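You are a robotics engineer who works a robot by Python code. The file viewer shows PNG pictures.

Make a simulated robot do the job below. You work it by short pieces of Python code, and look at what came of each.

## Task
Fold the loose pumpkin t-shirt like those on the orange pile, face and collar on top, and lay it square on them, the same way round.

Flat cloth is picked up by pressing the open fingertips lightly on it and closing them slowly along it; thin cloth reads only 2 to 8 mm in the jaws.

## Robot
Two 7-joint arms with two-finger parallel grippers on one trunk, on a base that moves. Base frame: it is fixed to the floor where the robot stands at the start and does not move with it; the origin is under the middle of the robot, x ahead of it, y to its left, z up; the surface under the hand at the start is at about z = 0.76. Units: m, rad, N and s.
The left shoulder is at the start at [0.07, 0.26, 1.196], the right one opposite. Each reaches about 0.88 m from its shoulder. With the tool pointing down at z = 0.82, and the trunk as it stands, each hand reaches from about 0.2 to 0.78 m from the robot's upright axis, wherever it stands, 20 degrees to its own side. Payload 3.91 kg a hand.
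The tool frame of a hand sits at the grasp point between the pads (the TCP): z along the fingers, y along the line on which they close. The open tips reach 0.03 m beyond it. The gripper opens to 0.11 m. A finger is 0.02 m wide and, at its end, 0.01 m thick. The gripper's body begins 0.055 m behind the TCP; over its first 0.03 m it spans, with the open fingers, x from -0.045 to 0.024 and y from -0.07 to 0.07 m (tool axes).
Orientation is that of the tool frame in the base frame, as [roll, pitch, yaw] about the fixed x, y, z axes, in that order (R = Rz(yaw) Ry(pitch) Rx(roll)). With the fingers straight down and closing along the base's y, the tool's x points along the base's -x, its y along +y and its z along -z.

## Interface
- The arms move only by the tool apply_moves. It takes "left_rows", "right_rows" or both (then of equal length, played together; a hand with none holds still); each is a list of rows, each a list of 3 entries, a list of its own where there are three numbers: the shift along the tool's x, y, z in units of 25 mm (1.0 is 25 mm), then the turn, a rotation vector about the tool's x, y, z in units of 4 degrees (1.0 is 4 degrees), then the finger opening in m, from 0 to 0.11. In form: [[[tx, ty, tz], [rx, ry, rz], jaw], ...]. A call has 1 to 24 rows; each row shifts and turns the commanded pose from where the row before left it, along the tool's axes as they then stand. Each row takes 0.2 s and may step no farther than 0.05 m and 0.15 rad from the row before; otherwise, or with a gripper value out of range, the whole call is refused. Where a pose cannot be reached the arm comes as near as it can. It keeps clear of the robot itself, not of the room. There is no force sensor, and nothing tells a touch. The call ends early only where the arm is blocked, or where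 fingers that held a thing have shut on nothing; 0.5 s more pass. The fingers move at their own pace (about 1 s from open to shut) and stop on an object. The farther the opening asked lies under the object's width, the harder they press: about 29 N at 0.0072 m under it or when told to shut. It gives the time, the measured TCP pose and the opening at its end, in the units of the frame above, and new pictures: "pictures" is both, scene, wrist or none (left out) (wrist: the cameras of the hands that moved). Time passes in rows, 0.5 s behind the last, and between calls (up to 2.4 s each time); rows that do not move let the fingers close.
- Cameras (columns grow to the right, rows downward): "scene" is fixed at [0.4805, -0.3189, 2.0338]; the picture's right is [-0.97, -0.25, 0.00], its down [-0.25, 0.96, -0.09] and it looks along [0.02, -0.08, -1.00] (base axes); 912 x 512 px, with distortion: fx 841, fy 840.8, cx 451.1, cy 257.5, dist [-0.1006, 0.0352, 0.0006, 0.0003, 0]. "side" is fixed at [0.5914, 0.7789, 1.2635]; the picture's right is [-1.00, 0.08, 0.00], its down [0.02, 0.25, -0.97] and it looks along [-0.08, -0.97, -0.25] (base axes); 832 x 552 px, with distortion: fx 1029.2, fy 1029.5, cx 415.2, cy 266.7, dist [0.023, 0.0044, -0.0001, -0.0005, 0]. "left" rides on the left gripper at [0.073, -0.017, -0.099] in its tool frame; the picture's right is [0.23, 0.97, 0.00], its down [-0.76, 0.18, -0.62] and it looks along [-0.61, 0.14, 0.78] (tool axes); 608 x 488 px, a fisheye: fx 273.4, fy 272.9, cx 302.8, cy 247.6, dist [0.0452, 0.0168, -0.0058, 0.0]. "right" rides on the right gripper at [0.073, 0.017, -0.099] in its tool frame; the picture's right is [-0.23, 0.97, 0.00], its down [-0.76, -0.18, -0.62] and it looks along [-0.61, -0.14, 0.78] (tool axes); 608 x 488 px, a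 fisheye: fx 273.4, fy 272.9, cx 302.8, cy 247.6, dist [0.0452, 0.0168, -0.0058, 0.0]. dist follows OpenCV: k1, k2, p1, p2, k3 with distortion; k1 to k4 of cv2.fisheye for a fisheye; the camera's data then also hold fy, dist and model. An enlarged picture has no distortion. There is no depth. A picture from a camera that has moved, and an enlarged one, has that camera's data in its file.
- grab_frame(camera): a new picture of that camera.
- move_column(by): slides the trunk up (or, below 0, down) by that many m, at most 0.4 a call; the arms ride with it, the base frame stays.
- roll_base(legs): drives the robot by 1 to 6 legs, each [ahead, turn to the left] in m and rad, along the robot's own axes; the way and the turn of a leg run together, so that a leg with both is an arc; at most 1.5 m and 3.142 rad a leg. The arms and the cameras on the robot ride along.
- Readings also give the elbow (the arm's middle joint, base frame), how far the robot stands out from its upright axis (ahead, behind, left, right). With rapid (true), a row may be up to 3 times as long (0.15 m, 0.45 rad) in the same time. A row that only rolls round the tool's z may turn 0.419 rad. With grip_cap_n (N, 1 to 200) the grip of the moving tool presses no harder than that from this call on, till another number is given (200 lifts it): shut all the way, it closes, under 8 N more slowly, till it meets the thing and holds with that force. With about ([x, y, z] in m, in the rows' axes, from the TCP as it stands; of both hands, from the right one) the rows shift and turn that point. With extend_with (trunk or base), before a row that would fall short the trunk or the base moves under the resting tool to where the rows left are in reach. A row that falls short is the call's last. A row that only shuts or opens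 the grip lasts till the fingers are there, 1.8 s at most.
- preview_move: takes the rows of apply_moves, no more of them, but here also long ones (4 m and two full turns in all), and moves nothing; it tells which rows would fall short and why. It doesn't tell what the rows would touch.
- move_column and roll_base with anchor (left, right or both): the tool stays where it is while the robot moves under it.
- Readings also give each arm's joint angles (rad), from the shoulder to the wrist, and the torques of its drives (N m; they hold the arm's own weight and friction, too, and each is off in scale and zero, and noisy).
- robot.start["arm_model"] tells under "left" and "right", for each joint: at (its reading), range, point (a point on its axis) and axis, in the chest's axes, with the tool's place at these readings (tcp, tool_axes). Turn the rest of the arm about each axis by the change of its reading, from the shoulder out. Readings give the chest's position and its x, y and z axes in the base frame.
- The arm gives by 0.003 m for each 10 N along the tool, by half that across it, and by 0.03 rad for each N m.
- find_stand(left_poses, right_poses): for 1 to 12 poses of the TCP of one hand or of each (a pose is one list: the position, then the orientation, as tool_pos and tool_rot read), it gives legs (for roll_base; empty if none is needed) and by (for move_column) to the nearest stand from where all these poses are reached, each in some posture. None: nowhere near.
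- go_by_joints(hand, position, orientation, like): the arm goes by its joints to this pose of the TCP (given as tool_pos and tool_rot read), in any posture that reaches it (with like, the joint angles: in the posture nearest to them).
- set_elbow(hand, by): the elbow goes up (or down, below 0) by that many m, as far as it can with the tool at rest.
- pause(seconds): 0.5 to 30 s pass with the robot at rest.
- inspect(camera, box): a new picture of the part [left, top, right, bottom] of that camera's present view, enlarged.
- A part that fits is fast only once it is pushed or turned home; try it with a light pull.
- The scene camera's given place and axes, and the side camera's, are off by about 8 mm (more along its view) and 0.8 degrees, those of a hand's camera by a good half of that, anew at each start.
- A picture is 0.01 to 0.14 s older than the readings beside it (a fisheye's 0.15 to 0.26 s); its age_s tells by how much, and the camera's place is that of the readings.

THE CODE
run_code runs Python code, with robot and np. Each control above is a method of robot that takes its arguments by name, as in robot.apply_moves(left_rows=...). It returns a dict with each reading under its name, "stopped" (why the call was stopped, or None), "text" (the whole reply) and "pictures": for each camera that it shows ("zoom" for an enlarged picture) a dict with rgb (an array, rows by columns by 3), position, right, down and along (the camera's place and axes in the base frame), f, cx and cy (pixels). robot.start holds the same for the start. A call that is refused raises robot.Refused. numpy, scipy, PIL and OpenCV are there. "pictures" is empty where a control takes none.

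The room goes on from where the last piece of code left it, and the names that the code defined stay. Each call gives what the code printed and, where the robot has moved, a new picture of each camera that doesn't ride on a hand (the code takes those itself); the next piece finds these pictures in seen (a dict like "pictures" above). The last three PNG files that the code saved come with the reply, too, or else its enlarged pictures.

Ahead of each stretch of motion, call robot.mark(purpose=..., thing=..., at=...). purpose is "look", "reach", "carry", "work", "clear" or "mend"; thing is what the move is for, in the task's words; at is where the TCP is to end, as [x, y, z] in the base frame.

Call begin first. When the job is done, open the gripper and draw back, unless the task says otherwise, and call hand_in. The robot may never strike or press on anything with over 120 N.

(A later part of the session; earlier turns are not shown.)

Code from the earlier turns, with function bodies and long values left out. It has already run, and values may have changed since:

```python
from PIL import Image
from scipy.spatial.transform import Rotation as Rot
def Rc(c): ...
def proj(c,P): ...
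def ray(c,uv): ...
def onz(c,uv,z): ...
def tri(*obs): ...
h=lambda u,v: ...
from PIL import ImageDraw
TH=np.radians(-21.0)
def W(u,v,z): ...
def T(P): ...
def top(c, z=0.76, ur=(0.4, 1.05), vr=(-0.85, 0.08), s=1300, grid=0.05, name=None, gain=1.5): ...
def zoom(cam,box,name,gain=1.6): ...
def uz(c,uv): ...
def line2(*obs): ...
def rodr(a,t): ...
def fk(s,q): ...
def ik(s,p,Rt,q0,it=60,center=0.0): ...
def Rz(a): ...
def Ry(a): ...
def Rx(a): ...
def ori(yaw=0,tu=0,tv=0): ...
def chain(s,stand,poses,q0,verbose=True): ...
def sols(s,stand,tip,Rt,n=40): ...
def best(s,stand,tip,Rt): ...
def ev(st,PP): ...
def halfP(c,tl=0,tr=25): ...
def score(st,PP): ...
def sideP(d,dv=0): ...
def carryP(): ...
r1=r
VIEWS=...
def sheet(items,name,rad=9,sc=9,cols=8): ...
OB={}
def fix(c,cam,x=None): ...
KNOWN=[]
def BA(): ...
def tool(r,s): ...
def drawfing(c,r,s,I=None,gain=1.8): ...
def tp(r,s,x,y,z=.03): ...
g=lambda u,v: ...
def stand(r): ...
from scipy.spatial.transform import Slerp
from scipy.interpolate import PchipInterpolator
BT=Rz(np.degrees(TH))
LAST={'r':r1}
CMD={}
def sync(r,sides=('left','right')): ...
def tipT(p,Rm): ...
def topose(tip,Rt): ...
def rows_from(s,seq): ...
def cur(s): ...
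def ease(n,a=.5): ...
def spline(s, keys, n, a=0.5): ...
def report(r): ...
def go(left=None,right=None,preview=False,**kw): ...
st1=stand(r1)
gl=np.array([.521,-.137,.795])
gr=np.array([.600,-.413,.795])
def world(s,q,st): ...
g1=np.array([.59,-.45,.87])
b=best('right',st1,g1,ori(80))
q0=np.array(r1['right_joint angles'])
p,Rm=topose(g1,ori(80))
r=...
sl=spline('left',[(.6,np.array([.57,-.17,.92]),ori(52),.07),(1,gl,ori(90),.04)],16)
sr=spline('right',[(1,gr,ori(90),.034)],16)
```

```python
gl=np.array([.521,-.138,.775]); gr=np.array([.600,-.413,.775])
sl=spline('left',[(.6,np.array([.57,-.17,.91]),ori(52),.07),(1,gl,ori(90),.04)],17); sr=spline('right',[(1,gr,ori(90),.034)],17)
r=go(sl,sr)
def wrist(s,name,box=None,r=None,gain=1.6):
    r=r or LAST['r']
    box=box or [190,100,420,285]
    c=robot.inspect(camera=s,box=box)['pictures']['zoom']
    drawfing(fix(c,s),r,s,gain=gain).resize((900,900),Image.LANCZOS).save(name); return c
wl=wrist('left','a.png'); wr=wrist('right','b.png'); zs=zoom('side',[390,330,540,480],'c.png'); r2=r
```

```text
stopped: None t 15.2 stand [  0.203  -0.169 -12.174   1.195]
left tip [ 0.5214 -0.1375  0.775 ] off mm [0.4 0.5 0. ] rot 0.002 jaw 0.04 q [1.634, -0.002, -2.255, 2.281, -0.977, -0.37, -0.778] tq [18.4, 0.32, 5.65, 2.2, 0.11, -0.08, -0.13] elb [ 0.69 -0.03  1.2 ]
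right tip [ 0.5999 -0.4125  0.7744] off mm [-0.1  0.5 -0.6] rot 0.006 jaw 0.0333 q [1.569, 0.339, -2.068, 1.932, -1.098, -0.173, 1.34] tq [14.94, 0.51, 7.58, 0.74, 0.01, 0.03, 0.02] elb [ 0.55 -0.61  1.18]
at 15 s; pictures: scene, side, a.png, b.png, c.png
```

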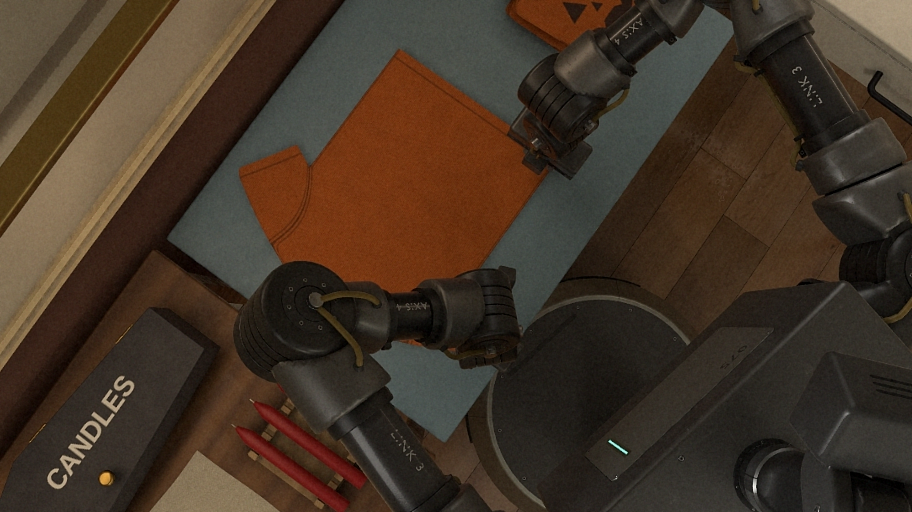

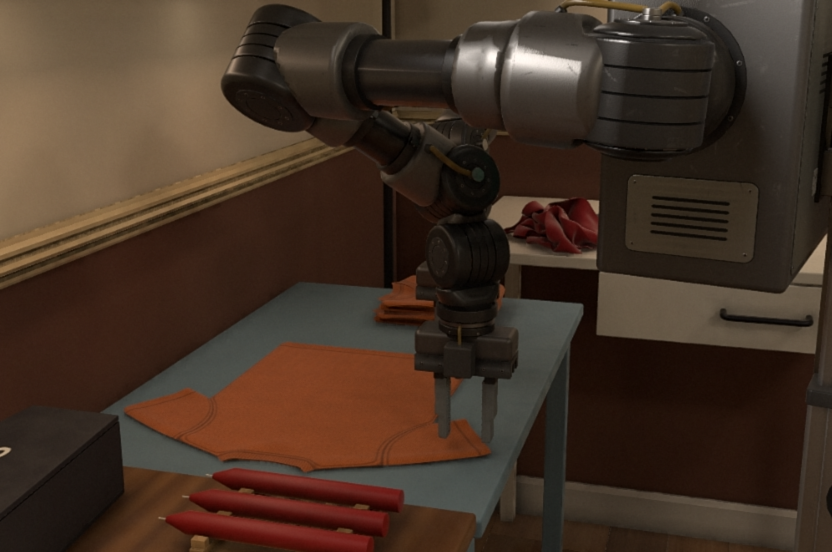

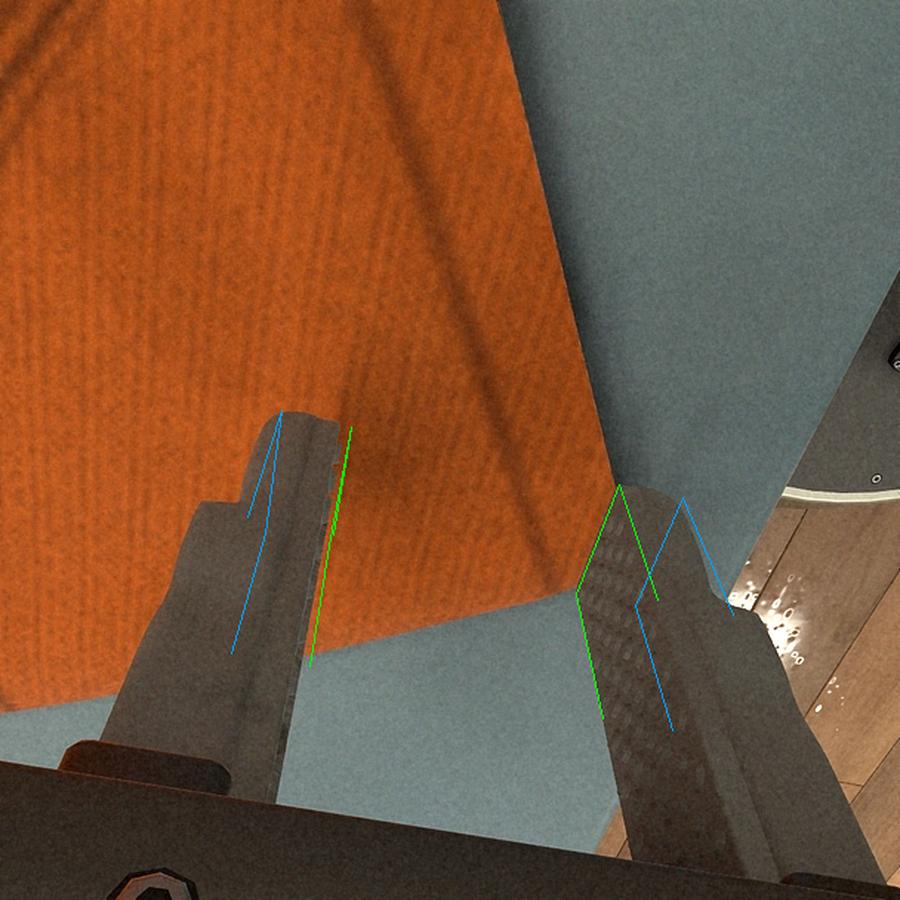

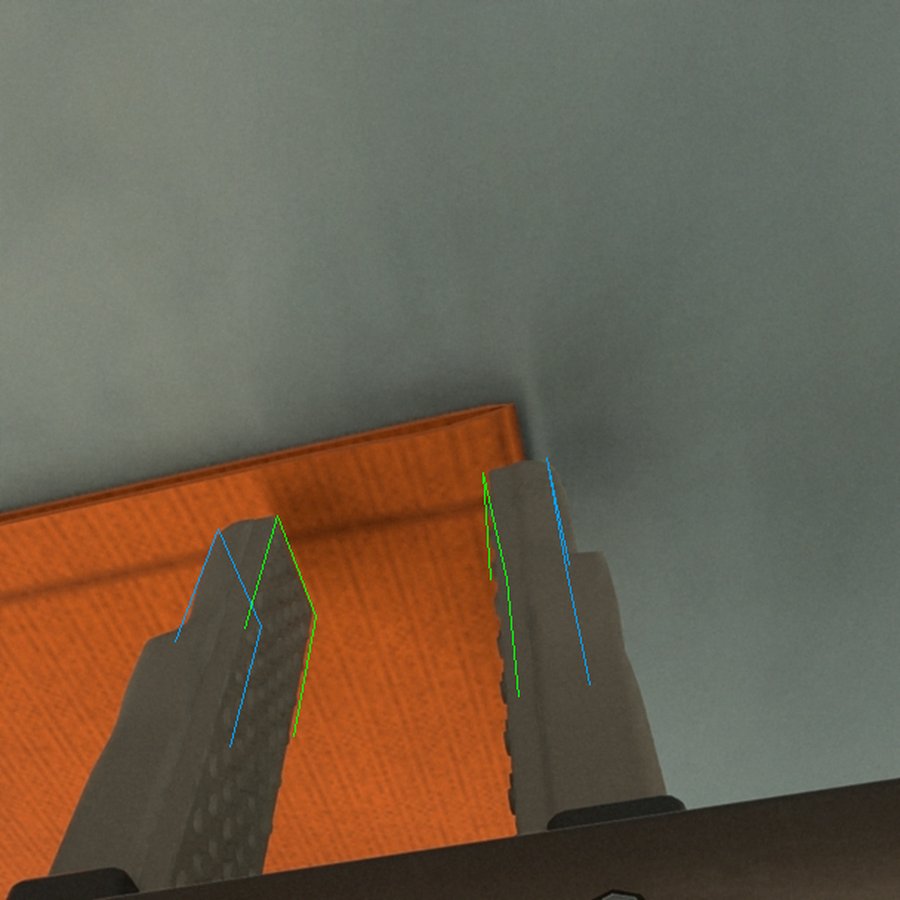

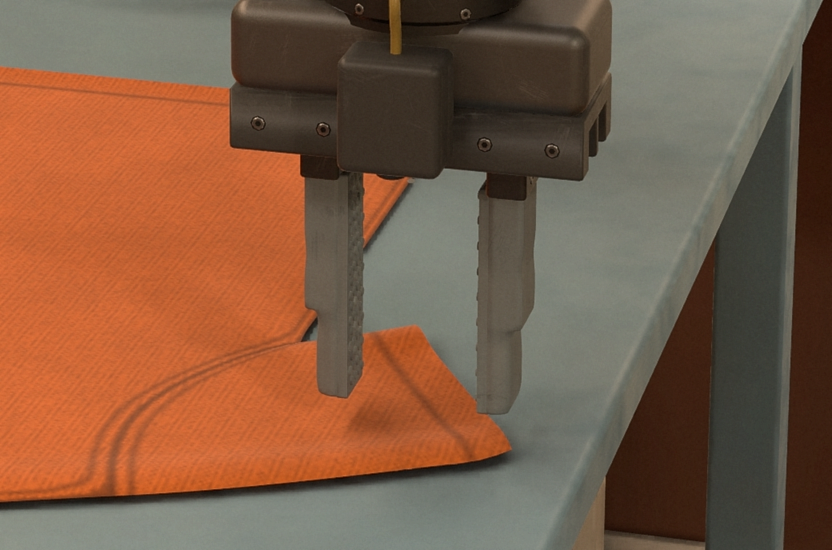

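```python
k9=lambda u,v:np.array([(u+.5)*608/900-.5,(v+.5)*608/900-.5])
VIEWS['wr']=('right',wr,r2); VIEWS['zs']=('side',zs,r2); VIEWS['wl']=('left',wl,r2)
OB['hem_near']['wr']=k9(513,405); OB['slv_near_top']['zs']=np.array([511,452.]); OB['slv_near_bot']['zs']=np.array([418,325.])
KNOWN+= [('side',zs,tp(r2,'left',-.01,-.0205),np.array([347,398.]),2),('side',zs,tp(r2,'left',-.01,.0205),np.array([477,412.]),2)]
PT=BA()
def foot(I,tipc,Rt,w,ur,vr,s):
    d=ImageDraw.Draw(I)
    for sg in (-1,1):
        Q=np.array(tipc)+np.array([[-.01,sg*w/2,0],[.01,sg*w/2,0],[.01,sg*(w/2+.01),0],[-.01,sg*(w/2+.01),0],[-.01,sg*w/2,0]])@Rt.T
        d.line([((vr[1]-q[1])*s,(ur[1]-q[0])*s) for q in Q],fill=(0,255,0))
    return I
def land(c,cam,tipc,Rt,w,z=.763,name='a.png',rad=.06):
    ur=(tipc[0]-rad,tipc[0]+rad); vr=(tipc[1]-rad,tipc[1]+rad); s=360/rad
    foot(top(fix(c,cam),z=z,ur=ur,vr=vr,s=s,grid=.01),tipc,Rt,w,ur,vr,s).save(name)
land(wl,'left',gl,ori(90),.04); land(wr,'right',gr,ori(90),.034,name='b.png')
```

```text
scene [0.7 4.1 1.7] [ 0.13 -0.08 -0.17]
side [ 4.3 -2.9 -4.2] [ 0.19 -0.05 -0.1 ]
left [-4.9  1.4  6.9] [ 0.34 -0.28 -0.06]
right [ 7.6 -2.3 -2.9] [0.42 0.09 0.1 ]
rms 0.6677080333105141
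hem_far [ 0.8771 -0.429   0.7627] [1.  1.1 0.9]
hem_near [ 0.577  -0.4272  0.7627] [0.3 0.4 0.7]
slv_near_top [ 0.4895 -0.1302  0.7619] [0.5 0.9 0.6]
slv_near_bot [ 0.5395 -0.2135  0.7646] [0.5 0.9 0.6]
slv_far_top [ 0.9674 -0.1307  0.762 ] [1.  1.2 0.9]
slv_far_bot [ 0.9174 -0.2133  0.7637] [1.4 1.1 1.4]
col_near [ 0.6776 -0.0279  0.7615] [0.7 1.  0.9]
col_far [ 0.779  -0.0277  0.7611] [1.  1.1 1. ]
tab_nearL [0.4672 0.0216 0.7562] [0.8 0.9 1.6]
tab_nearR [ 0.4653 -0.776   0.7568] [1.  1.2 1.6]
tab_farR [ 0.9942 -0.7802  0.7565] [1.6 4.4 1.6]
cand1 [0.7381 0.084  0.8026] [0.8 1.1 0.9]
cand2 [0.7383 0.1319 0.8022] [0.8 1.  0.9]
cand3 [0.7384 0.1764 0.8026] [0.9 1.1 0.9]
mouth_near [ 0.6539 -0.6023  0.7966] [0.8 1.  1.5]
mouth_far [ 0.6567 -0.7081  0.7951] [1.  1.3 1.8]
eye_far_top [ 0.712  -0.6809  0.7944] [1.1 1.4 1.7]
eye_near_top [ 0.7098 -0.6272  0.7941] [0.9 2.3 3.1]
paper [0.7605 0.2436 0.7809] [1.4 1.2 1.9]
at 15 s; pictures: a.png, b.png
```

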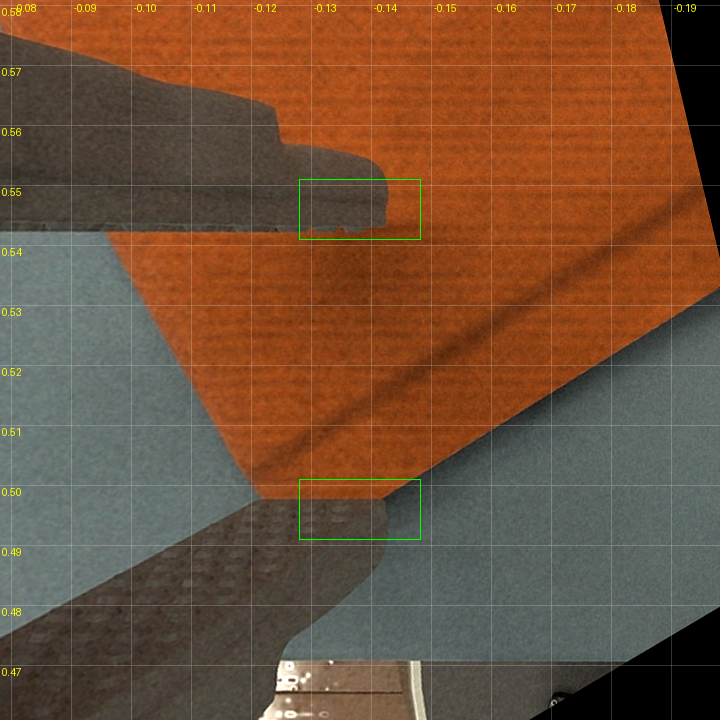

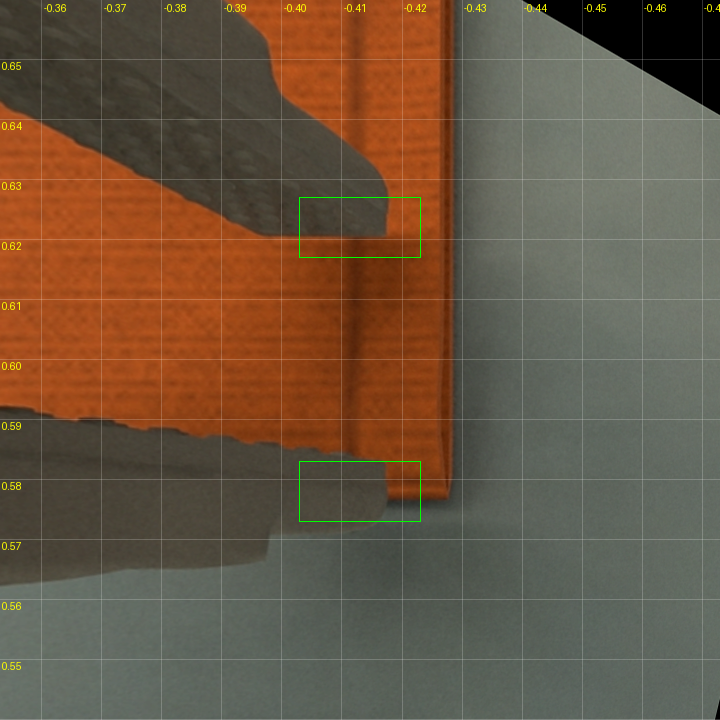

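```python
gl=np.array([.521,-.134,.758]); gr=np.array([.5985,-.413,.7585])
r=go(spline('left',[(1,gl,ori(90),.04)],4),spline('right',[(1,gr,ori(90),.034)],4))
wl=wrist('left','a.png'); wr=wrist('right','b.png'); zs=zoom('side',[410,390,520,480],'c.png')
```

```text
stopped: None t 16.4 stand [  0.201  -0.169 -12.174   1.196]
left tip [ 0.521  -0.1342  0.7623] off mm [-0.  -0.2  4.3] rot 0.004 jaw 0.0398 q [1.559, 0.038, -2.224, 2.257, -1.04, -0.407, -0.815] tq [13.66, 0.84, 3.47, 1.72, 0.19, 0.32, -0.14] elb [ 0.69 -0.02  1.17]
right tip [ 0.5993 -0.4127  0.7621] off mm [0.8 0.3 3.6] rot 0.012 jaw 0.0333 q [1.541, 0.337, -2.079, 1.909, -1.082, -0.201, 1.319] tq [11.38, -0.22, 4.43, 1.13, 0.05, 0.19, 0.07] elb [ 0.55 -0.61  1.17]
at 16 s; pictures: scene, side, a.png, b.png, c.png
```

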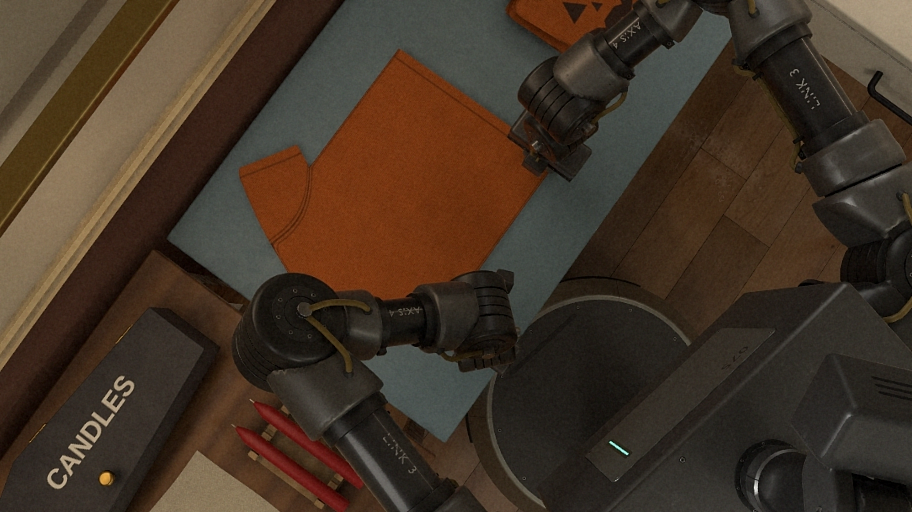

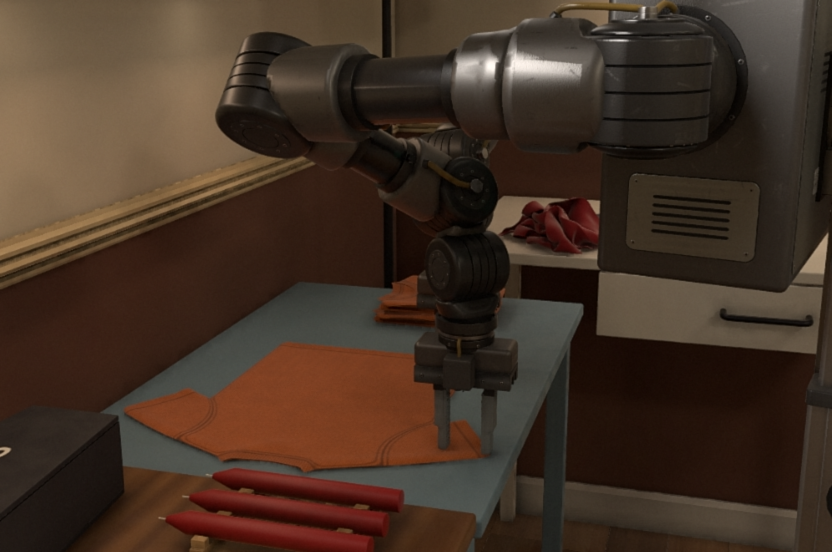

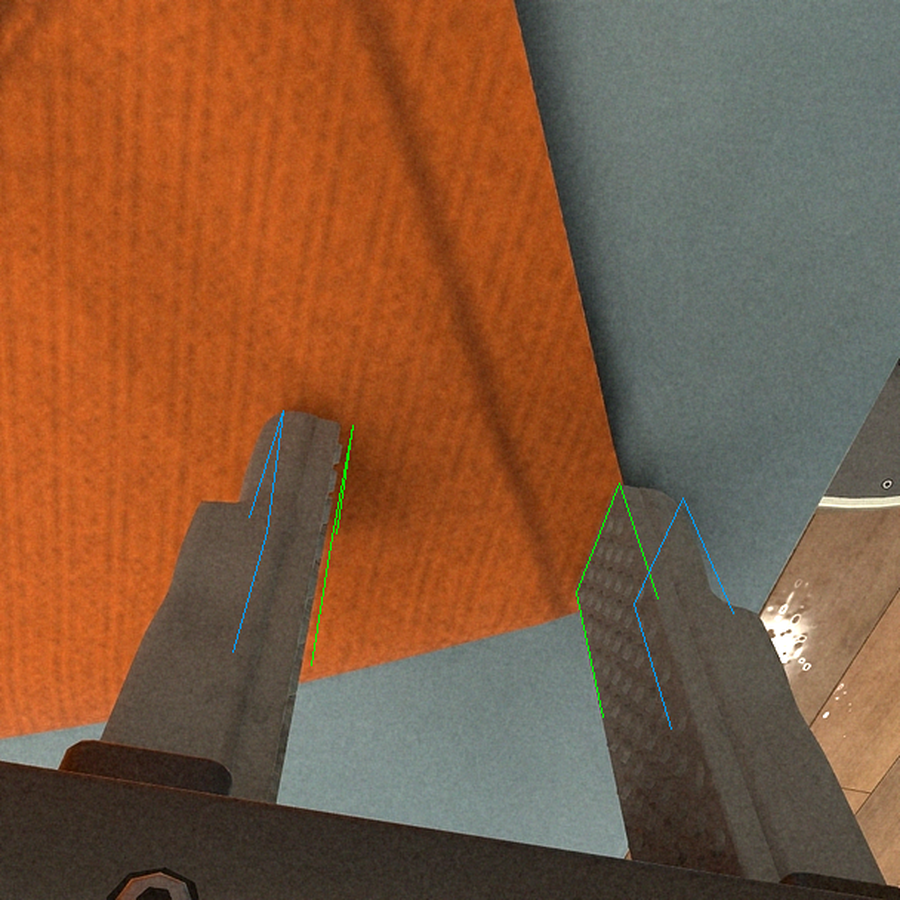

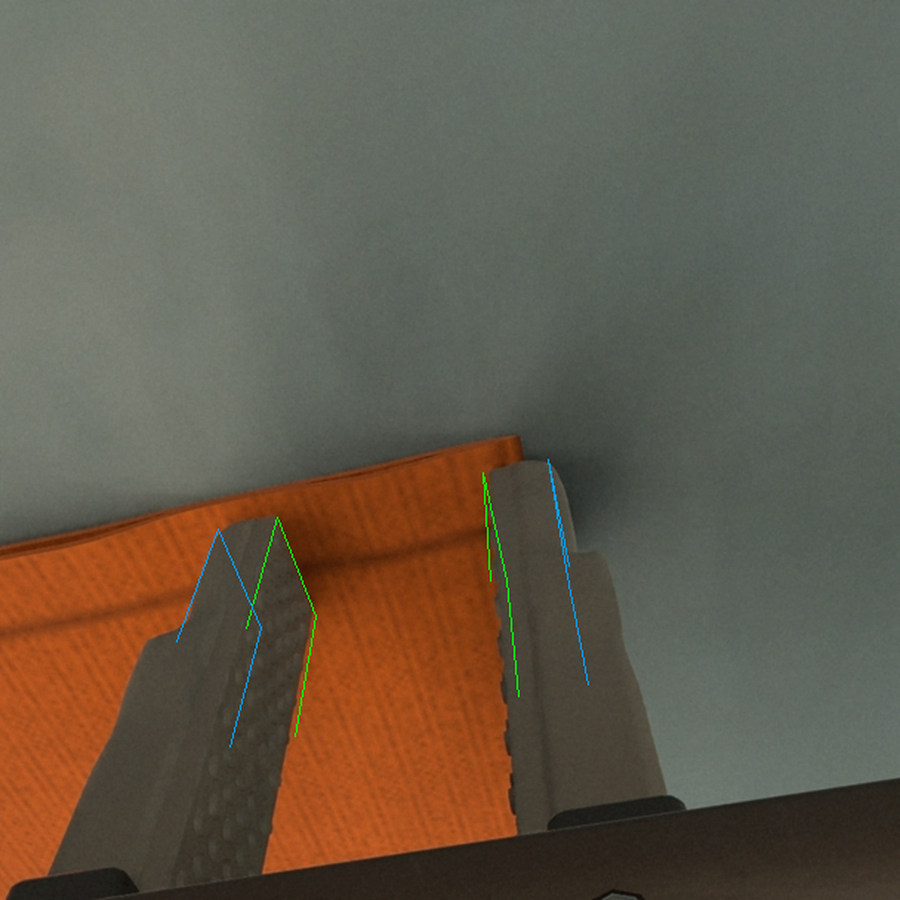

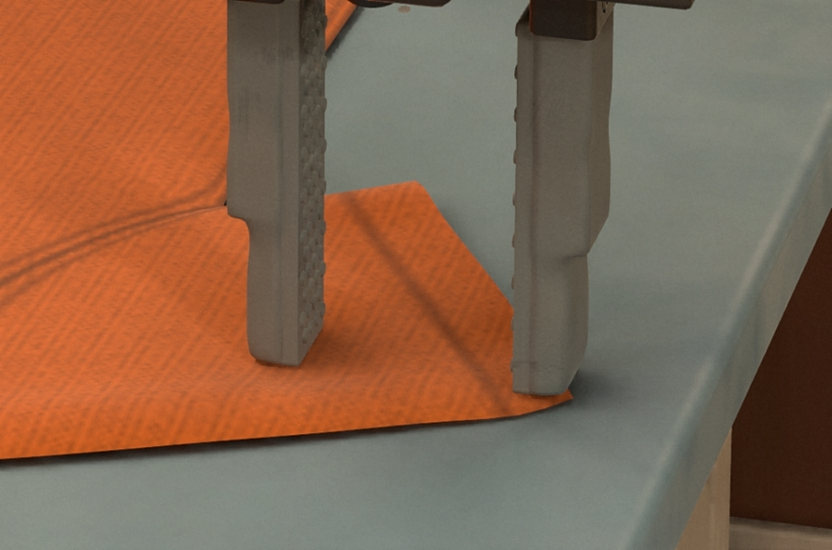

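```python
def closing(s,n,z=None,shift=(0,0)):
    t0,Rt,j0=cur(s); out=[]
    for k in range(1,n+1):
        t=t0.copy(); t[:2]+=np.array(shift)*k/n
        if z is not None: t[2]=z
        out.append((t,Rt,j0*(1-k/n)))
    return out+[out[-1]]
robot.mark(purpose='work',thing='pinch the near side of the t-shirt',at=CMD['left'][0].round(3).tolist())
r=go(closing('left',9,.7598),closing('right',9,.760))
wl=wrist('left','a.png'); wr=wrist('right','b.png'); zs=zoom('side',[410,390,520,480],'c.png')
```

```text
stopped: None t 20.2 stand [  0.202  -0.169 -12.174   1.196]
left tip [ 0.5205 -0.1335  0.7625] off mm [-0.5  0.5  2.7] rot 0.005 jaw 0.0042 q [1.56, 0.042, -2.222, 2.26, -1.042, -0.405, -0.819] tq [16.04, 1.16, 3.84, 1.51, -0.24, -0.08, -0.09] elb [ 0.7  -0.02  1.17]
right tip [ 0.5991 -0.4124  0.7625] off mm [0.6 0.6 2.5] rot 0.006 jaw 0.0042 q [1.541, 0.337, -2.075, 1.906, -1.084, -0.19, 1.316] tq [12.7, 0.41, 5.58, 0.98, -0.05, 0.22, 0.03] elb [ 0.55 -0.61  1.17]
at 20 s; pictures: scene, side, a.png, b.png, c.png
```

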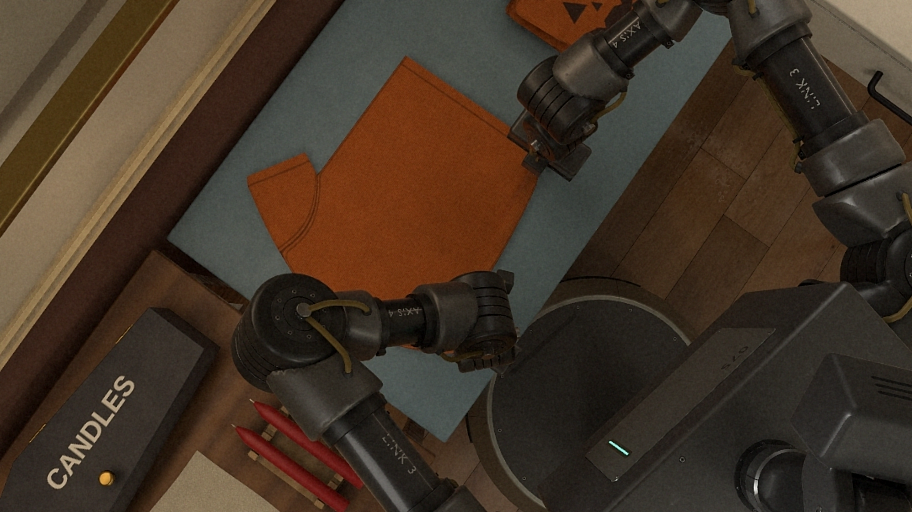

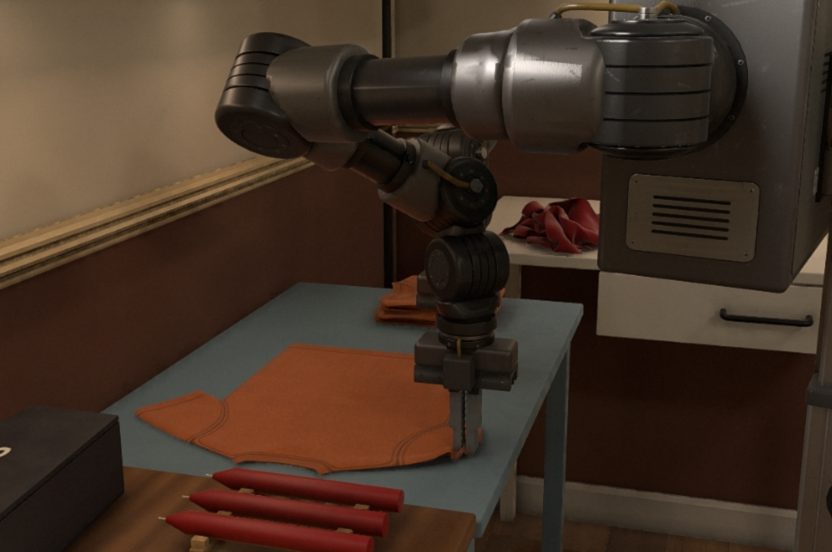

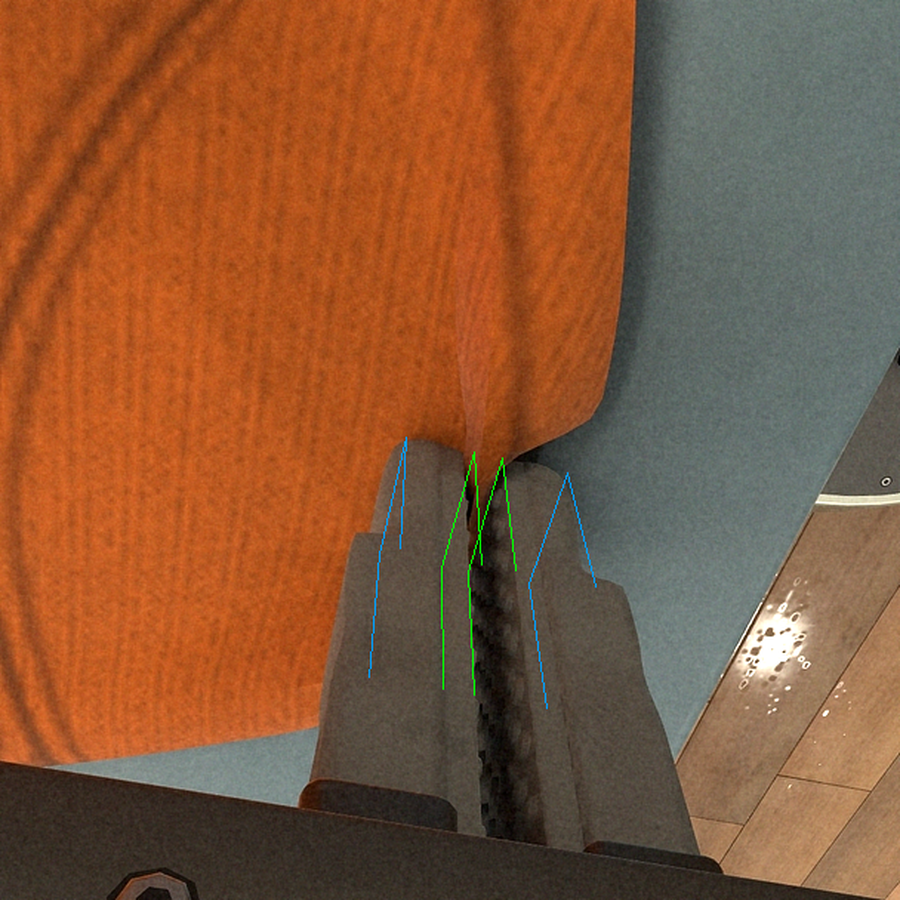

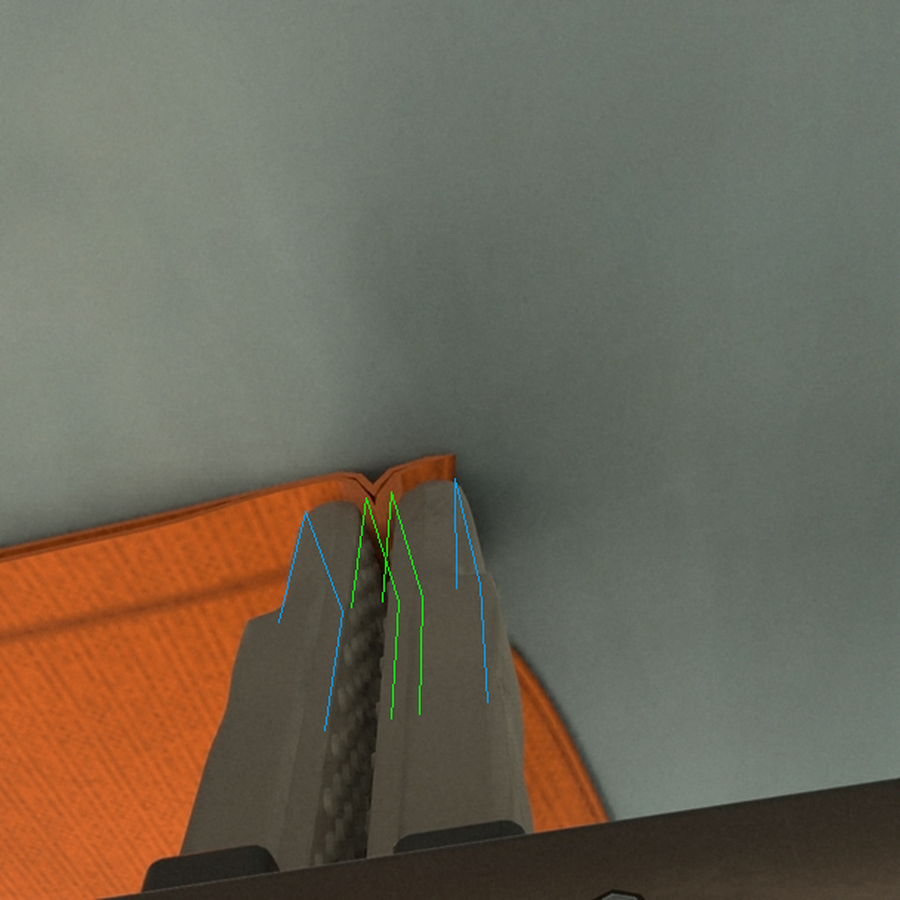

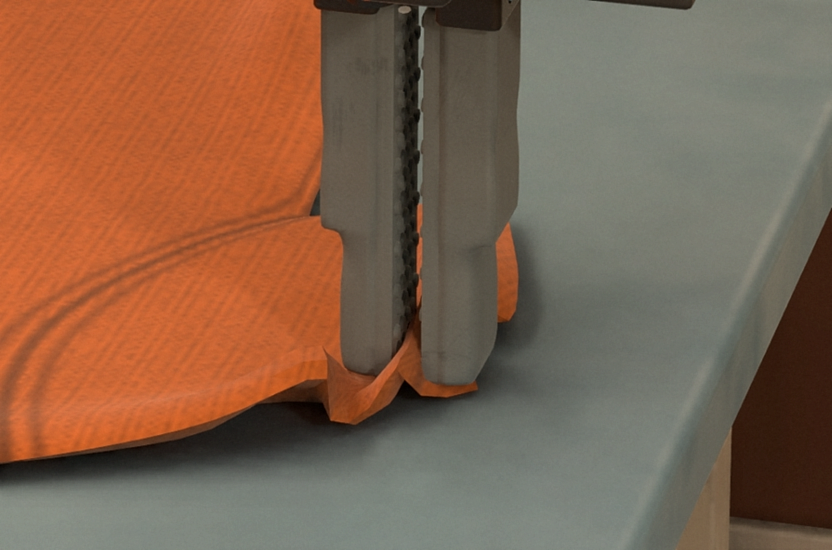

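```python
def arc(u0,u1,z0,z1,hgt,v,Rf,n,jaw=0.0,a=.3,v1=None):
    out=[]; v1=v if v1 is None else v1
    for t in ease(n,a):
        ph=np.pi*t; f=(1-np.cos(ph))/2
        out.append((np.array([u0+(u1-u0)*f,v+(v1-v)*f,z0+(z1-z0)*f+hgt*np.sin(ph)]),Rf(t),jaw))
    return out
def mk(tl,tr):
    sl=spline('left',[(.3,np.array([.511,-.134,.769]),ori(90,0),0),(1,np.array([.472,-.134,.776]),ori(90,-4),0)],6,.3)
    sr=spline('right',[(.3,np.array([.589,-.413,.767]),ori(90,0),0),(1,np.array([.549,-.413,.770]),ori(90,0),0)],6,.3)
    sl+=arc(.472,.672,.776,.780,.075,-.134,lambda t:ori(90,-4+(tl+4)*t),17)
    sr+=arc(.549,.605,.770,.779,.018,-.413,lambda t:ori(90,tr*t),17)
    return sl,sr
for tl,tr in ((-20,-30),(-30,-40),(-40,-50)):
    print(tl,tr); go(*mk(tl,tr),preview=True)
```

```text
-20 -30
left_rows 23 max step 0.022 0.019
right_rows 23 max step 0.011 0.035
every row is in reach
-30 -40
left_rows 23 max step 0.022 0.031
right_rows 23 max step 0.011 0.047
every row is in reach
-40 -50
left_rows 23 max step 0.022 0.042
right_rows 23 max step 0.011 0.059
right hand would fall short: row 22, 23 (row 22: joint 3, 5 at its end (1 is at the shoulder); short by 0.004 m and 0.035 rad; the last pose is in reach with the trunk moved by 0.1 m; with extend_with the robot looks for a place from which the rows are in reach)
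at 20 s; pictures: scene, side
```

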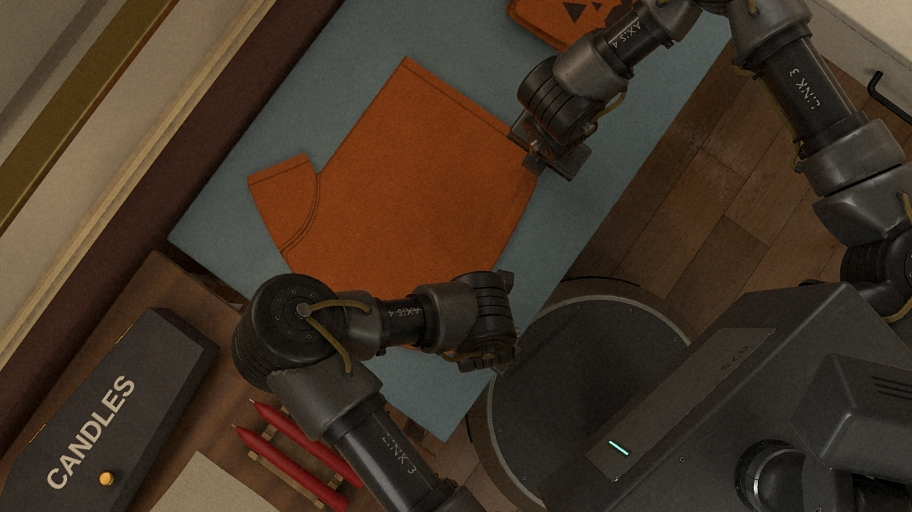

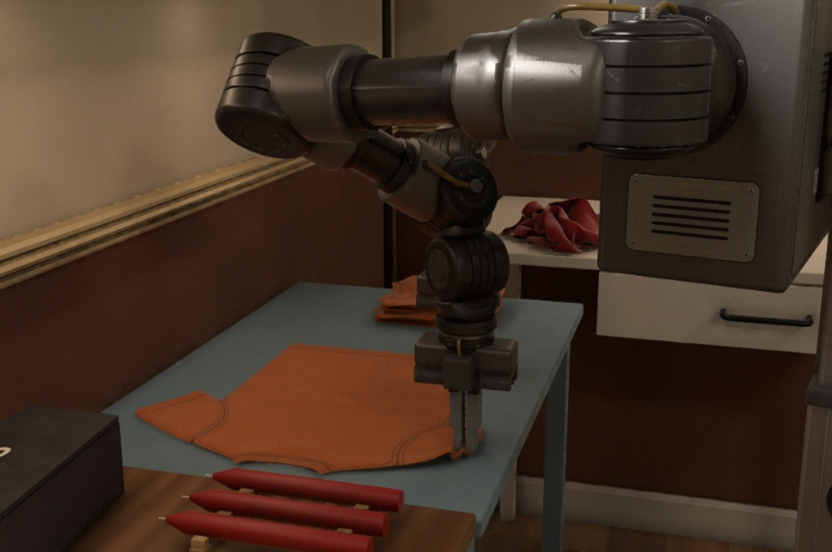

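```python
sl,sr=mk(-35,-42)
robot.mark(purpose='work',thing='fold the near side of the t-shirt in',at=topose(*sl[-1][:2])[0].round(3).tolist())
r=go(sl,sr)
def scene_top(name='t.png',z=.764,ur=(.44,.98),vr=(-.60,.05),s=1700,grid=.05):
    c=robot.grab_frame(camera='scene')['pictures']['scene']; top(fix(c,'scene'),z=z,ur=ur,vr=vr,s=s,grid=grid,name=name); return c
S=scene_top('a.png'); wr=wrist('right','b.png',box=[120,60,480,340]); zs=zoom('side',[240,330,500,500],'c.png')
```

```text
stopped: None t 25.3 stand [  0.203  -0.169 -12.174   1.196]
left tip [ 0.6718 -0.1331  0.7799] off mm [-0.2  0.9 -0.1] rot 0.002 jaw 0.0039 q [1.56, 0.162, -2.253, 1.286, -1.035, 0.768, -1.801] tq [24.51, 0.22, 5.8, -1.53, -0.13, 0.52, -0.15] elb [0.7  0.03 1.17]
right tip [ 0.605  -0.413   0.7792] off mm [-0.  -0.   0.2] rot 0.001 jaw 0.0039 q [1.518, -0.124, -2.513, 0.984, -1.293, 1.012, 0.703] tq [17.12, 0.29, 3.3, -2.02, -0.62, 0.3, 0.1] elb [ 0.59 -0.45  1.15]
at 26 s; pictures: scene, side, a.png, b.png, c.png
```

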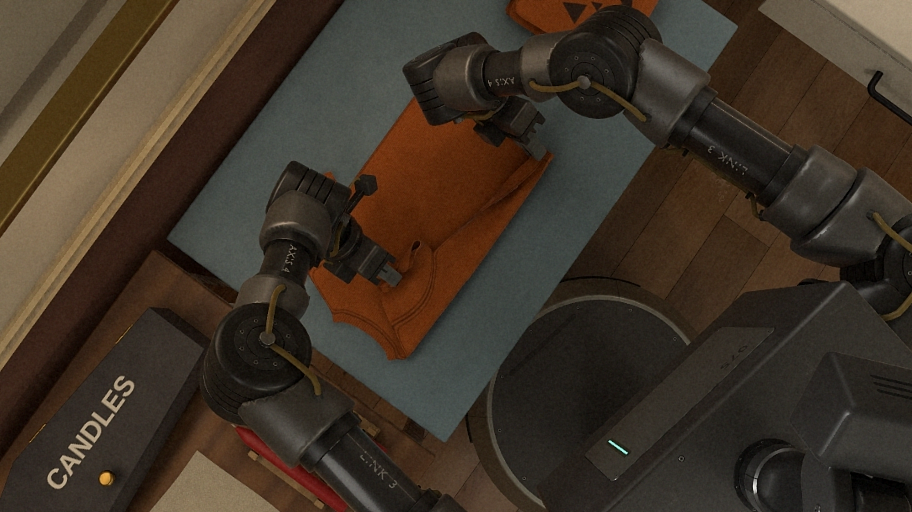

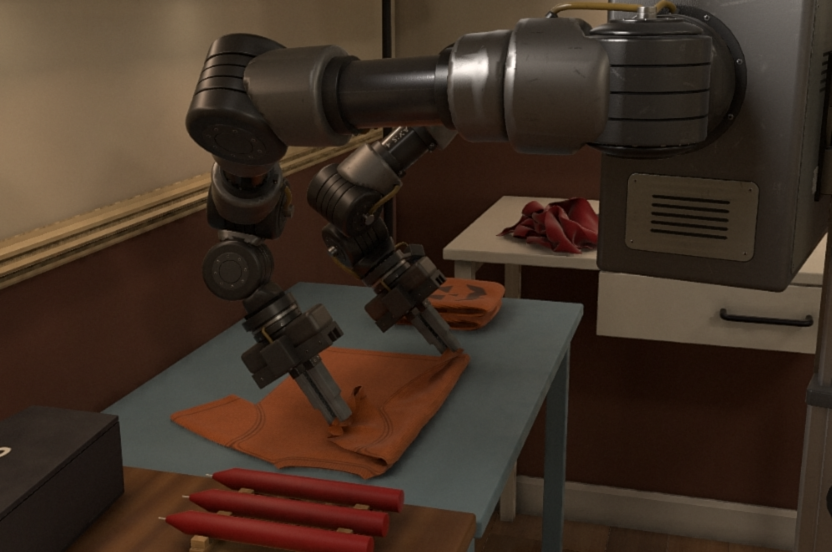

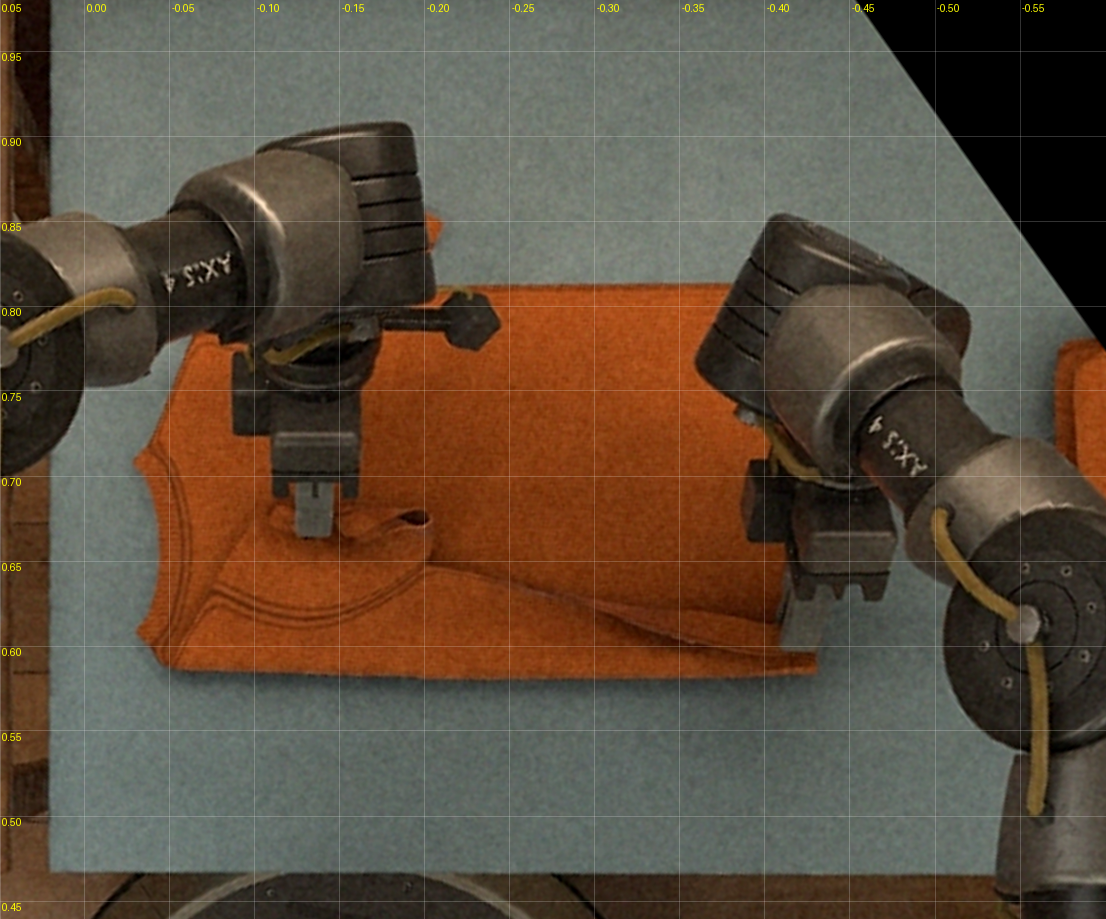

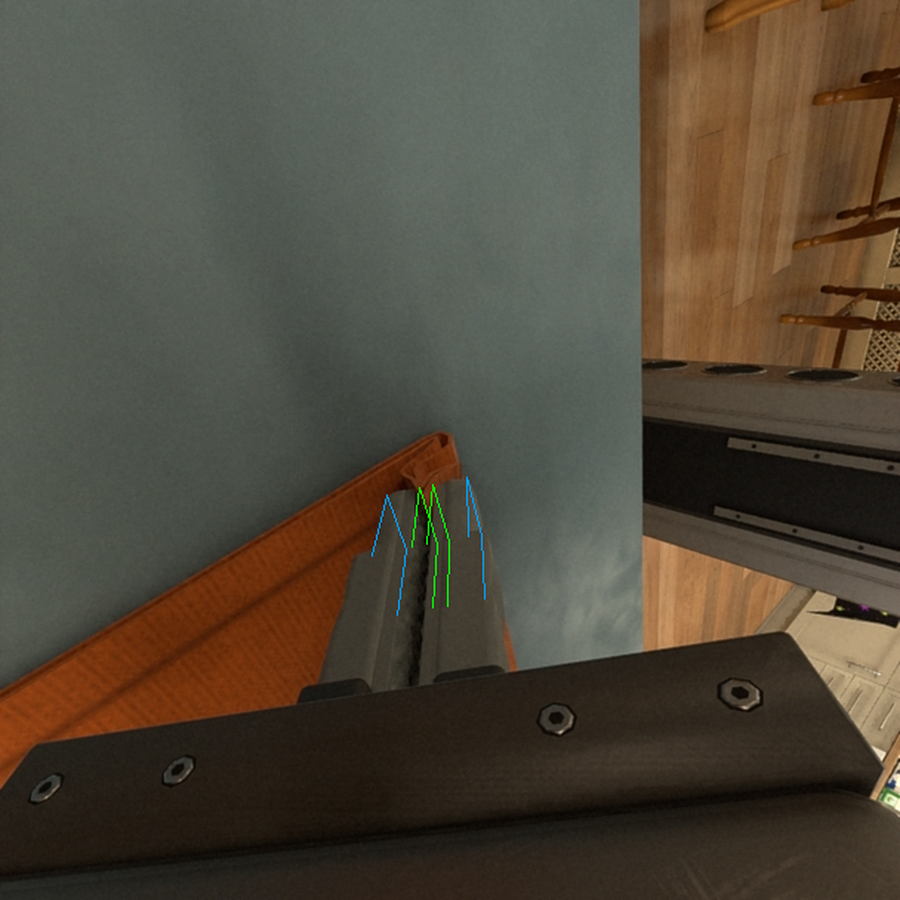

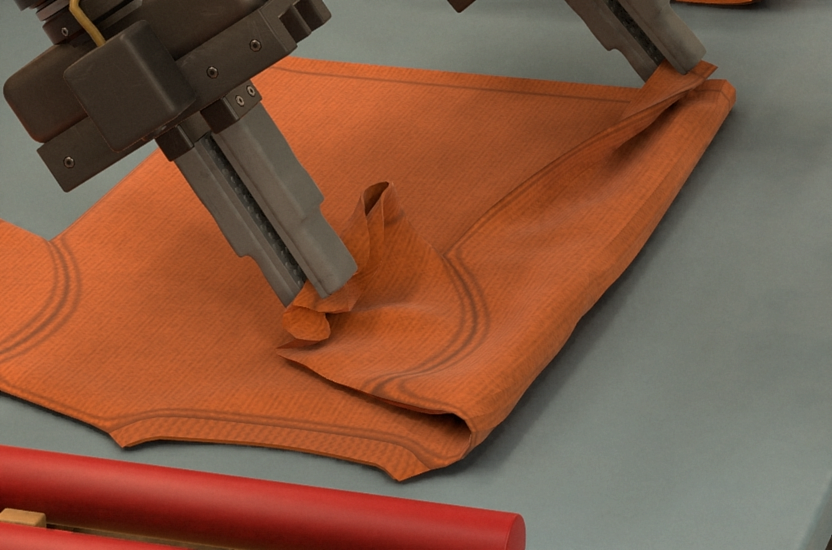

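```python
robot.mark(purpose='clear',thing='let go of the near side of the t-shirt',at=topose([.682,-.134,.781],ori(90,-30))[0].round(3).tolist())
sl=spline('left',[(1,np.array([.680,-.134,.781]),ori(90,-30),.026)],5,0); sr=spline('right',[(1,np.array([.612,-.413,.780]),ori(90,-32),.024)],5,0)
r=go(sl,sr)
S=scene_top('a.png'); wr=wrist('right','b.png',box=[220,120,400,270]); zs=zoom('side',[270,330,490,490],'c.png')
```

```text
stopped: None t 27.1 stand [  0.203  -0.169 -12.174   1.196]
left tip [ 0.6803 -0.1331  0.7814] off mm [0.3 0.9 0.4] rot 0.003 jaw 0.0257 q [1.583, 0.19, -2.225, 1.361, -1.019, 0.651, -1.747] tq [24.24, 0.74, 6.85, -0.82, 0.0, 0.31, -0.09] elb [0.7  0.04 1.18]
right tip [ 0.6119 -0.4124  0.78  ] off mm [-0.1  0.6 -0. ] rot 0.002 jaw 0.0239 q [1.566, 0.042, -2.271, 1.243, -1.234, 0.674, 0.908] tq [17.27, 0.54, 5.81, -1.12, -0.38, 0.29, 0.07] elb [ 0.59 -0.51  1.17]
at 27 s; pictures: scene, side, a.png, b.png, c.png
```

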